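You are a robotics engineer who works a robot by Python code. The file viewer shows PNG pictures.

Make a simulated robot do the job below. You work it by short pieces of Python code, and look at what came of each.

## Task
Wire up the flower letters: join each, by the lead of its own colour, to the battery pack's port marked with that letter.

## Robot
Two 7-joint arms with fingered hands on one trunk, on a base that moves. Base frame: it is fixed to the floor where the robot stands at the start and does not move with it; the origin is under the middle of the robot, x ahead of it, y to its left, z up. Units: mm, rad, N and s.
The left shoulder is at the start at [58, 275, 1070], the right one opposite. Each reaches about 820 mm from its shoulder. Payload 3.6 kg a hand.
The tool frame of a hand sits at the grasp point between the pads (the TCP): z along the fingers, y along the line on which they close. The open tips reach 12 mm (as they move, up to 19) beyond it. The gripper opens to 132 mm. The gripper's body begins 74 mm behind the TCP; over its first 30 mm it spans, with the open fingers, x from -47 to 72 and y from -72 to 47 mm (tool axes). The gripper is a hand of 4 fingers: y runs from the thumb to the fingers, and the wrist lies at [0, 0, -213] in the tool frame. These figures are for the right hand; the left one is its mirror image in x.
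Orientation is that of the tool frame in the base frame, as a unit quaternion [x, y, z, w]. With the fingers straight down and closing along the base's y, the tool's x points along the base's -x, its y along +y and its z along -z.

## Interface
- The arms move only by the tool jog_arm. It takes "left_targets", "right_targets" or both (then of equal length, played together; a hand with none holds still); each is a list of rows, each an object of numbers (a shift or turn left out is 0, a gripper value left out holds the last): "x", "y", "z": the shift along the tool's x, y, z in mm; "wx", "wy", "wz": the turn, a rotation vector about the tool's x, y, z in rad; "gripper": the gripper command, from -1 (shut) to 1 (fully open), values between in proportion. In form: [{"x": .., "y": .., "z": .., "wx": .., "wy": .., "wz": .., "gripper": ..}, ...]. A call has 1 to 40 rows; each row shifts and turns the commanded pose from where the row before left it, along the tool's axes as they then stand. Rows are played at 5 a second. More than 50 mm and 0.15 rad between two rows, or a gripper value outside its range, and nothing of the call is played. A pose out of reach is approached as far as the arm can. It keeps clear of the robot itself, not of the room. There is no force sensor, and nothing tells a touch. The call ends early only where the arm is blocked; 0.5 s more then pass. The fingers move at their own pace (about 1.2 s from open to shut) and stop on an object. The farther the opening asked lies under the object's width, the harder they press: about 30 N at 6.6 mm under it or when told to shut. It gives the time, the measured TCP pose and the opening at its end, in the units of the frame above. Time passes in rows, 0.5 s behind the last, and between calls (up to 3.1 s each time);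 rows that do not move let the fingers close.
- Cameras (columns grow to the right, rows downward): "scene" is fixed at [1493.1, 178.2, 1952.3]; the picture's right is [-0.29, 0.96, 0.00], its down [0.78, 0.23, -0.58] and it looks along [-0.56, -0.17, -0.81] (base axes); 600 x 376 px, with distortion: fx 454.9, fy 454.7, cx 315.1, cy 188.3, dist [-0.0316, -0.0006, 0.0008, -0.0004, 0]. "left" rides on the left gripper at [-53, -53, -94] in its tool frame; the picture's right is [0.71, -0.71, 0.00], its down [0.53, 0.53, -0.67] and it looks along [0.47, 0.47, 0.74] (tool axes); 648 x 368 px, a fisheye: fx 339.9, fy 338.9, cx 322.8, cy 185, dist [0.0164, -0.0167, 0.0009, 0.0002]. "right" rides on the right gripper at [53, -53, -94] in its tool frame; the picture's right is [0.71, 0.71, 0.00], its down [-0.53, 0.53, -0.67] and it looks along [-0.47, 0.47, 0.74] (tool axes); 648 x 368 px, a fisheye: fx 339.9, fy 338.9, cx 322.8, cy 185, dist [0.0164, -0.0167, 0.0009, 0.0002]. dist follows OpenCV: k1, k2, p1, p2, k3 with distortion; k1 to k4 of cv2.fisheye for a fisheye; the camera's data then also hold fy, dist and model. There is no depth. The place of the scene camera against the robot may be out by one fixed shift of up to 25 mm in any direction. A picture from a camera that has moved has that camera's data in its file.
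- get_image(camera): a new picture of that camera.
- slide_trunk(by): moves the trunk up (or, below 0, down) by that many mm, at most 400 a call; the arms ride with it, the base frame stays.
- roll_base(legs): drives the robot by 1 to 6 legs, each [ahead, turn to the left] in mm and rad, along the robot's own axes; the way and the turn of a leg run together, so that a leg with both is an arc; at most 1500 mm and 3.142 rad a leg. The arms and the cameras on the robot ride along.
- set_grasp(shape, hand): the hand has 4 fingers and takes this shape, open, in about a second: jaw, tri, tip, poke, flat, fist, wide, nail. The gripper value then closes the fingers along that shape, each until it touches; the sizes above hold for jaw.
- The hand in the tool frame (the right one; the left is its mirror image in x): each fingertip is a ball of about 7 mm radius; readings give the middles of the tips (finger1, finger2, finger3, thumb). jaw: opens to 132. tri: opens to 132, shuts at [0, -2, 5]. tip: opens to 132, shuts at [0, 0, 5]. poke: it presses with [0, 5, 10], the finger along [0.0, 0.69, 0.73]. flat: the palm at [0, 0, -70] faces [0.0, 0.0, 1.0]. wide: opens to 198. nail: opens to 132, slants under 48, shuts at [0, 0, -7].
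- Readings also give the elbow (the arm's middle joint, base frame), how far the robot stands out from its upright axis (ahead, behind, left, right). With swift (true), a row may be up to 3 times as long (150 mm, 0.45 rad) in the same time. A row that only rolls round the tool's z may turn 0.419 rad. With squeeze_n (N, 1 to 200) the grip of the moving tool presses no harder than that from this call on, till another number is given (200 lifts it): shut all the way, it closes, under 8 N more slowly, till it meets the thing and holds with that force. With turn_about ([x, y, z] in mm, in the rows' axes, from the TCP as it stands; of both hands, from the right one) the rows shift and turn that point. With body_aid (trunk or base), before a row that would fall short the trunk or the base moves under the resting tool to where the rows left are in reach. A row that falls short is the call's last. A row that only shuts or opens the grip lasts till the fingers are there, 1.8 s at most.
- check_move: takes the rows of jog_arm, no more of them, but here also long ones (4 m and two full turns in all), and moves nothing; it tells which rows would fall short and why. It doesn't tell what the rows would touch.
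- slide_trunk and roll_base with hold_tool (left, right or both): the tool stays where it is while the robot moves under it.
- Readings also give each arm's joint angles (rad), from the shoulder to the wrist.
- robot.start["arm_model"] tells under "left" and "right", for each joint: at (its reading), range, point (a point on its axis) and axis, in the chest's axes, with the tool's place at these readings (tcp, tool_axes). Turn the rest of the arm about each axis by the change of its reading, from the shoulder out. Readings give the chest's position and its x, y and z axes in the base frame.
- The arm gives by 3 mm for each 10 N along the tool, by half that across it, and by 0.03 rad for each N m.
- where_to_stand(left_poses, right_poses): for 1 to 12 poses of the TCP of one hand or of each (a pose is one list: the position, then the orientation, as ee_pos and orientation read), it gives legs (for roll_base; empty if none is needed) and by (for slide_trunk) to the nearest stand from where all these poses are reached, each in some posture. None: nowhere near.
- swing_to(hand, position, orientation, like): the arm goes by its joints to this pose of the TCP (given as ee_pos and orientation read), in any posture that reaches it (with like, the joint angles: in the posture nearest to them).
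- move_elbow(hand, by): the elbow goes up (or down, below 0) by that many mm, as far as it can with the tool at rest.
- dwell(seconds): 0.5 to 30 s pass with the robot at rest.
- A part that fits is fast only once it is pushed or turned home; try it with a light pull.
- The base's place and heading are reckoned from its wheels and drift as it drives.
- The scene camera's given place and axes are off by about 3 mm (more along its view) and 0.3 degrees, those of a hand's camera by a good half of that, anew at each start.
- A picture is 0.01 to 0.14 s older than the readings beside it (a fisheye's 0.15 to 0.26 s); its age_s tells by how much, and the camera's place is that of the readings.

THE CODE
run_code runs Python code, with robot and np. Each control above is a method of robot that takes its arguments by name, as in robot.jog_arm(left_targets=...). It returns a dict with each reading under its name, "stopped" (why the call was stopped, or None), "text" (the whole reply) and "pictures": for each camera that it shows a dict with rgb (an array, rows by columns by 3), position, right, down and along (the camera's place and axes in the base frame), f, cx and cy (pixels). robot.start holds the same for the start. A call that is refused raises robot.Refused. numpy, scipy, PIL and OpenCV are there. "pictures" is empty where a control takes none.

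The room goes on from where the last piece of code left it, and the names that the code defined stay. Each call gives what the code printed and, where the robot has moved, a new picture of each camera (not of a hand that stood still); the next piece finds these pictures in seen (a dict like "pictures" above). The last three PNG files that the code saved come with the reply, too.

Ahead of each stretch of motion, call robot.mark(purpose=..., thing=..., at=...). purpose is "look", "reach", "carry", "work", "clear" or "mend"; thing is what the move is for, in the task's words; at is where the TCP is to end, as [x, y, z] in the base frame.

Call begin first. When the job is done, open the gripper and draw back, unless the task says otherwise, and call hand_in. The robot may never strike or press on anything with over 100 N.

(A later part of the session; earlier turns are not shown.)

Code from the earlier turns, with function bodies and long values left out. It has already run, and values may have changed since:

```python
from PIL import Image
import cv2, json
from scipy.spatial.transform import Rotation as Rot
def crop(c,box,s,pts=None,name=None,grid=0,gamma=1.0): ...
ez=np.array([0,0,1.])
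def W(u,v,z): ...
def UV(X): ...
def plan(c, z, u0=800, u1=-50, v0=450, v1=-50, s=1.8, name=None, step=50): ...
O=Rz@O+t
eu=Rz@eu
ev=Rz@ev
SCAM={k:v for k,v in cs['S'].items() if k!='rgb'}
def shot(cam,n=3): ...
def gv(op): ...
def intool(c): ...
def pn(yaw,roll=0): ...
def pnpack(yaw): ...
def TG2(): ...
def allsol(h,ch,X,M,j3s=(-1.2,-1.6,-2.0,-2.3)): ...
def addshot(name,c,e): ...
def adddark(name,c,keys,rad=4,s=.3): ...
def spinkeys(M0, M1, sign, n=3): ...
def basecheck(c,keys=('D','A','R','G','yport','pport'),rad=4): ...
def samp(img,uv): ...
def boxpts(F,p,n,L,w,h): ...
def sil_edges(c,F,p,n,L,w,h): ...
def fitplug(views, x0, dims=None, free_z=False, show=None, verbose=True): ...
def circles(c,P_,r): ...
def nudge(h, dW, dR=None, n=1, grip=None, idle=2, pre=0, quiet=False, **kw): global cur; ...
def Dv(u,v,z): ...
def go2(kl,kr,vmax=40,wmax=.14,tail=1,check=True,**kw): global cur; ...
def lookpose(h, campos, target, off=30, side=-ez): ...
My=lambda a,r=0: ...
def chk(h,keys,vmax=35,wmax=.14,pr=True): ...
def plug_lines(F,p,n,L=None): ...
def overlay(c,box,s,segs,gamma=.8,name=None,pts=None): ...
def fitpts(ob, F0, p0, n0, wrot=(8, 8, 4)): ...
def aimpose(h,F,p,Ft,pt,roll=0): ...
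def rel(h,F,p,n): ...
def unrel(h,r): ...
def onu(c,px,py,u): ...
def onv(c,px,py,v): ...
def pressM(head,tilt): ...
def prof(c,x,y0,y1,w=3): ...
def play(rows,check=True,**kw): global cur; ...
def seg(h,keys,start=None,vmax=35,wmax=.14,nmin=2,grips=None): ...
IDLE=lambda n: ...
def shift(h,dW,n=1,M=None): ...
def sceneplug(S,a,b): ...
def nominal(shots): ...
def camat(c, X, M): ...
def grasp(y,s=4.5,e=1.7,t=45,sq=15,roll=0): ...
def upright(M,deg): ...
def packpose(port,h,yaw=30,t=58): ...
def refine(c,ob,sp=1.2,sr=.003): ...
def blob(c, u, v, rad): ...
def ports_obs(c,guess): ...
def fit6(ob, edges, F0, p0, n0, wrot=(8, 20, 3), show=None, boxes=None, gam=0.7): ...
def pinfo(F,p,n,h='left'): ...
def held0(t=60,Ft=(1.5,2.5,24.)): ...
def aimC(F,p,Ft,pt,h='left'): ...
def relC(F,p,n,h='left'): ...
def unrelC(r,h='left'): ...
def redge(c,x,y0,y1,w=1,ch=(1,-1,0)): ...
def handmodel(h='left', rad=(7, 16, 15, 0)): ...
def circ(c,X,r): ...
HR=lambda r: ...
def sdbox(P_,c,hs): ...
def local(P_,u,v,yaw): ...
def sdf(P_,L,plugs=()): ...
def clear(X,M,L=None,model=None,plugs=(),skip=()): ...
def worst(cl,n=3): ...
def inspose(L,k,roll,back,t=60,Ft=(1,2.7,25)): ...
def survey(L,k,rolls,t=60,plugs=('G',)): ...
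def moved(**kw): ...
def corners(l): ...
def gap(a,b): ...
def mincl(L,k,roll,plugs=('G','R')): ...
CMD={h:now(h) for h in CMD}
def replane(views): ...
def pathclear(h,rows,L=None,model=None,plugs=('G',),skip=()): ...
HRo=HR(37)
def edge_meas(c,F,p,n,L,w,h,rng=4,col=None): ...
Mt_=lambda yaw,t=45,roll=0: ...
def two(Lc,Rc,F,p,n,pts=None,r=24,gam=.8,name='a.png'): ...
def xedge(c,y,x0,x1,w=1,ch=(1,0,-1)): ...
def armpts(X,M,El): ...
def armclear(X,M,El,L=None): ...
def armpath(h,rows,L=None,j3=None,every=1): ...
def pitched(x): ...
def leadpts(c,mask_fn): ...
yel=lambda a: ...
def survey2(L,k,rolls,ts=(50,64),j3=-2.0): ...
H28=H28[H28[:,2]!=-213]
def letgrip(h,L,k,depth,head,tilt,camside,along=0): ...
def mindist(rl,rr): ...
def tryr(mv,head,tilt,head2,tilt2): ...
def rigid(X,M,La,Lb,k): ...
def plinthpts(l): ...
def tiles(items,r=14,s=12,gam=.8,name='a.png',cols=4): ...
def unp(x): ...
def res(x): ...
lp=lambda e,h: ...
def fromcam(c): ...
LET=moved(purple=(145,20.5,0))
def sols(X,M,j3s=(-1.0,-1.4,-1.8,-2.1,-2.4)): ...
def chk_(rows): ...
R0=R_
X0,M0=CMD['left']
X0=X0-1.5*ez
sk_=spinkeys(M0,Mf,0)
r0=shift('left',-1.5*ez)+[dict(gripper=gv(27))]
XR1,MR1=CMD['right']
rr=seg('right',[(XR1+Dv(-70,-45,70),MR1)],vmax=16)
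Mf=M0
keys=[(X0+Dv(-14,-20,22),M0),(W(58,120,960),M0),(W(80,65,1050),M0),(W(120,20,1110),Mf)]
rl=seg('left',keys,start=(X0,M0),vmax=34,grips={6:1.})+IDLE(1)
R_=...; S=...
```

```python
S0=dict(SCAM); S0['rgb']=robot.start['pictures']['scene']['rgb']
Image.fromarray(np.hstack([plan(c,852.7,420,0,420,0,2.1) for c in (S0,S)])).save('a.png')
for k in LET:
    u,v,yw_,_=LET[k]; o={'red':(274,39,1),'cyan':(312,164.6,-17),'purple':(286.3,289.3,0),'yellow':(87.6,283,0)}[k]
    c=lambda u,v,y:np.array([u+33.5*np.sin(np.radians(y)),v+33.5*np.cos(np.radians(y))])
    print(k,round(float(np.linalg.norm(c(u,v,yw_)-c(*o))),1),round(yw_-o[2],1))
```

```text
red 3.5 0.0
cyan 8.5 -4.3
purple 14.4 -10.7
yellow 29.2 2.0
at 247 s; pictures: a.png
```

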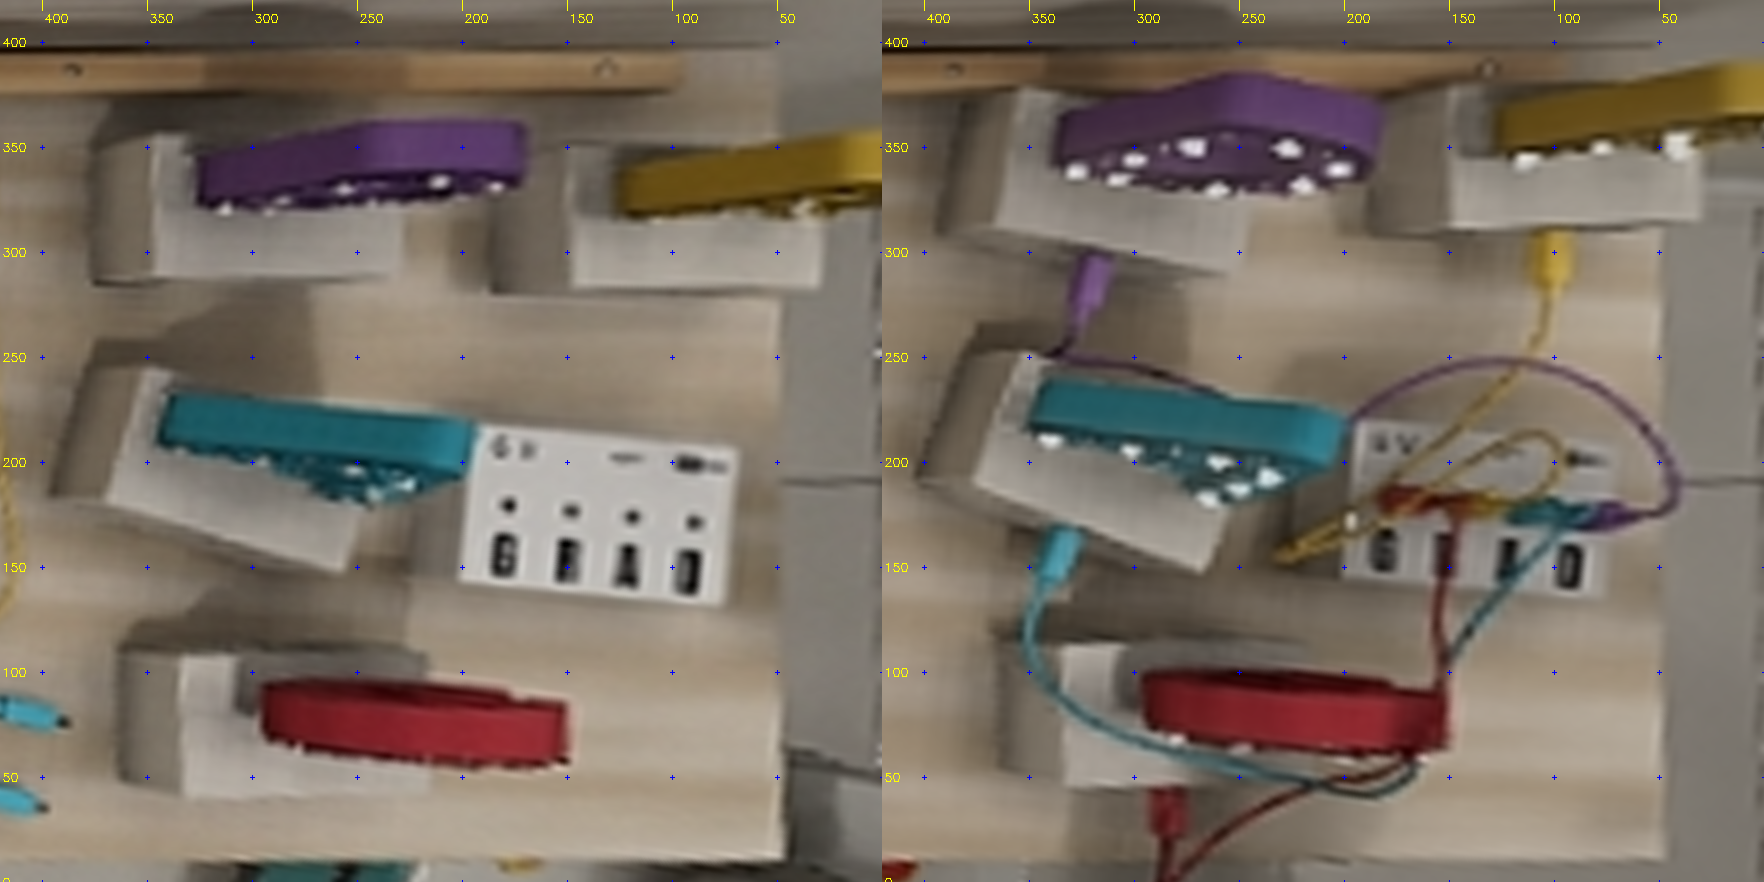

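Request:
hand_in()

```text
Handed in.
```

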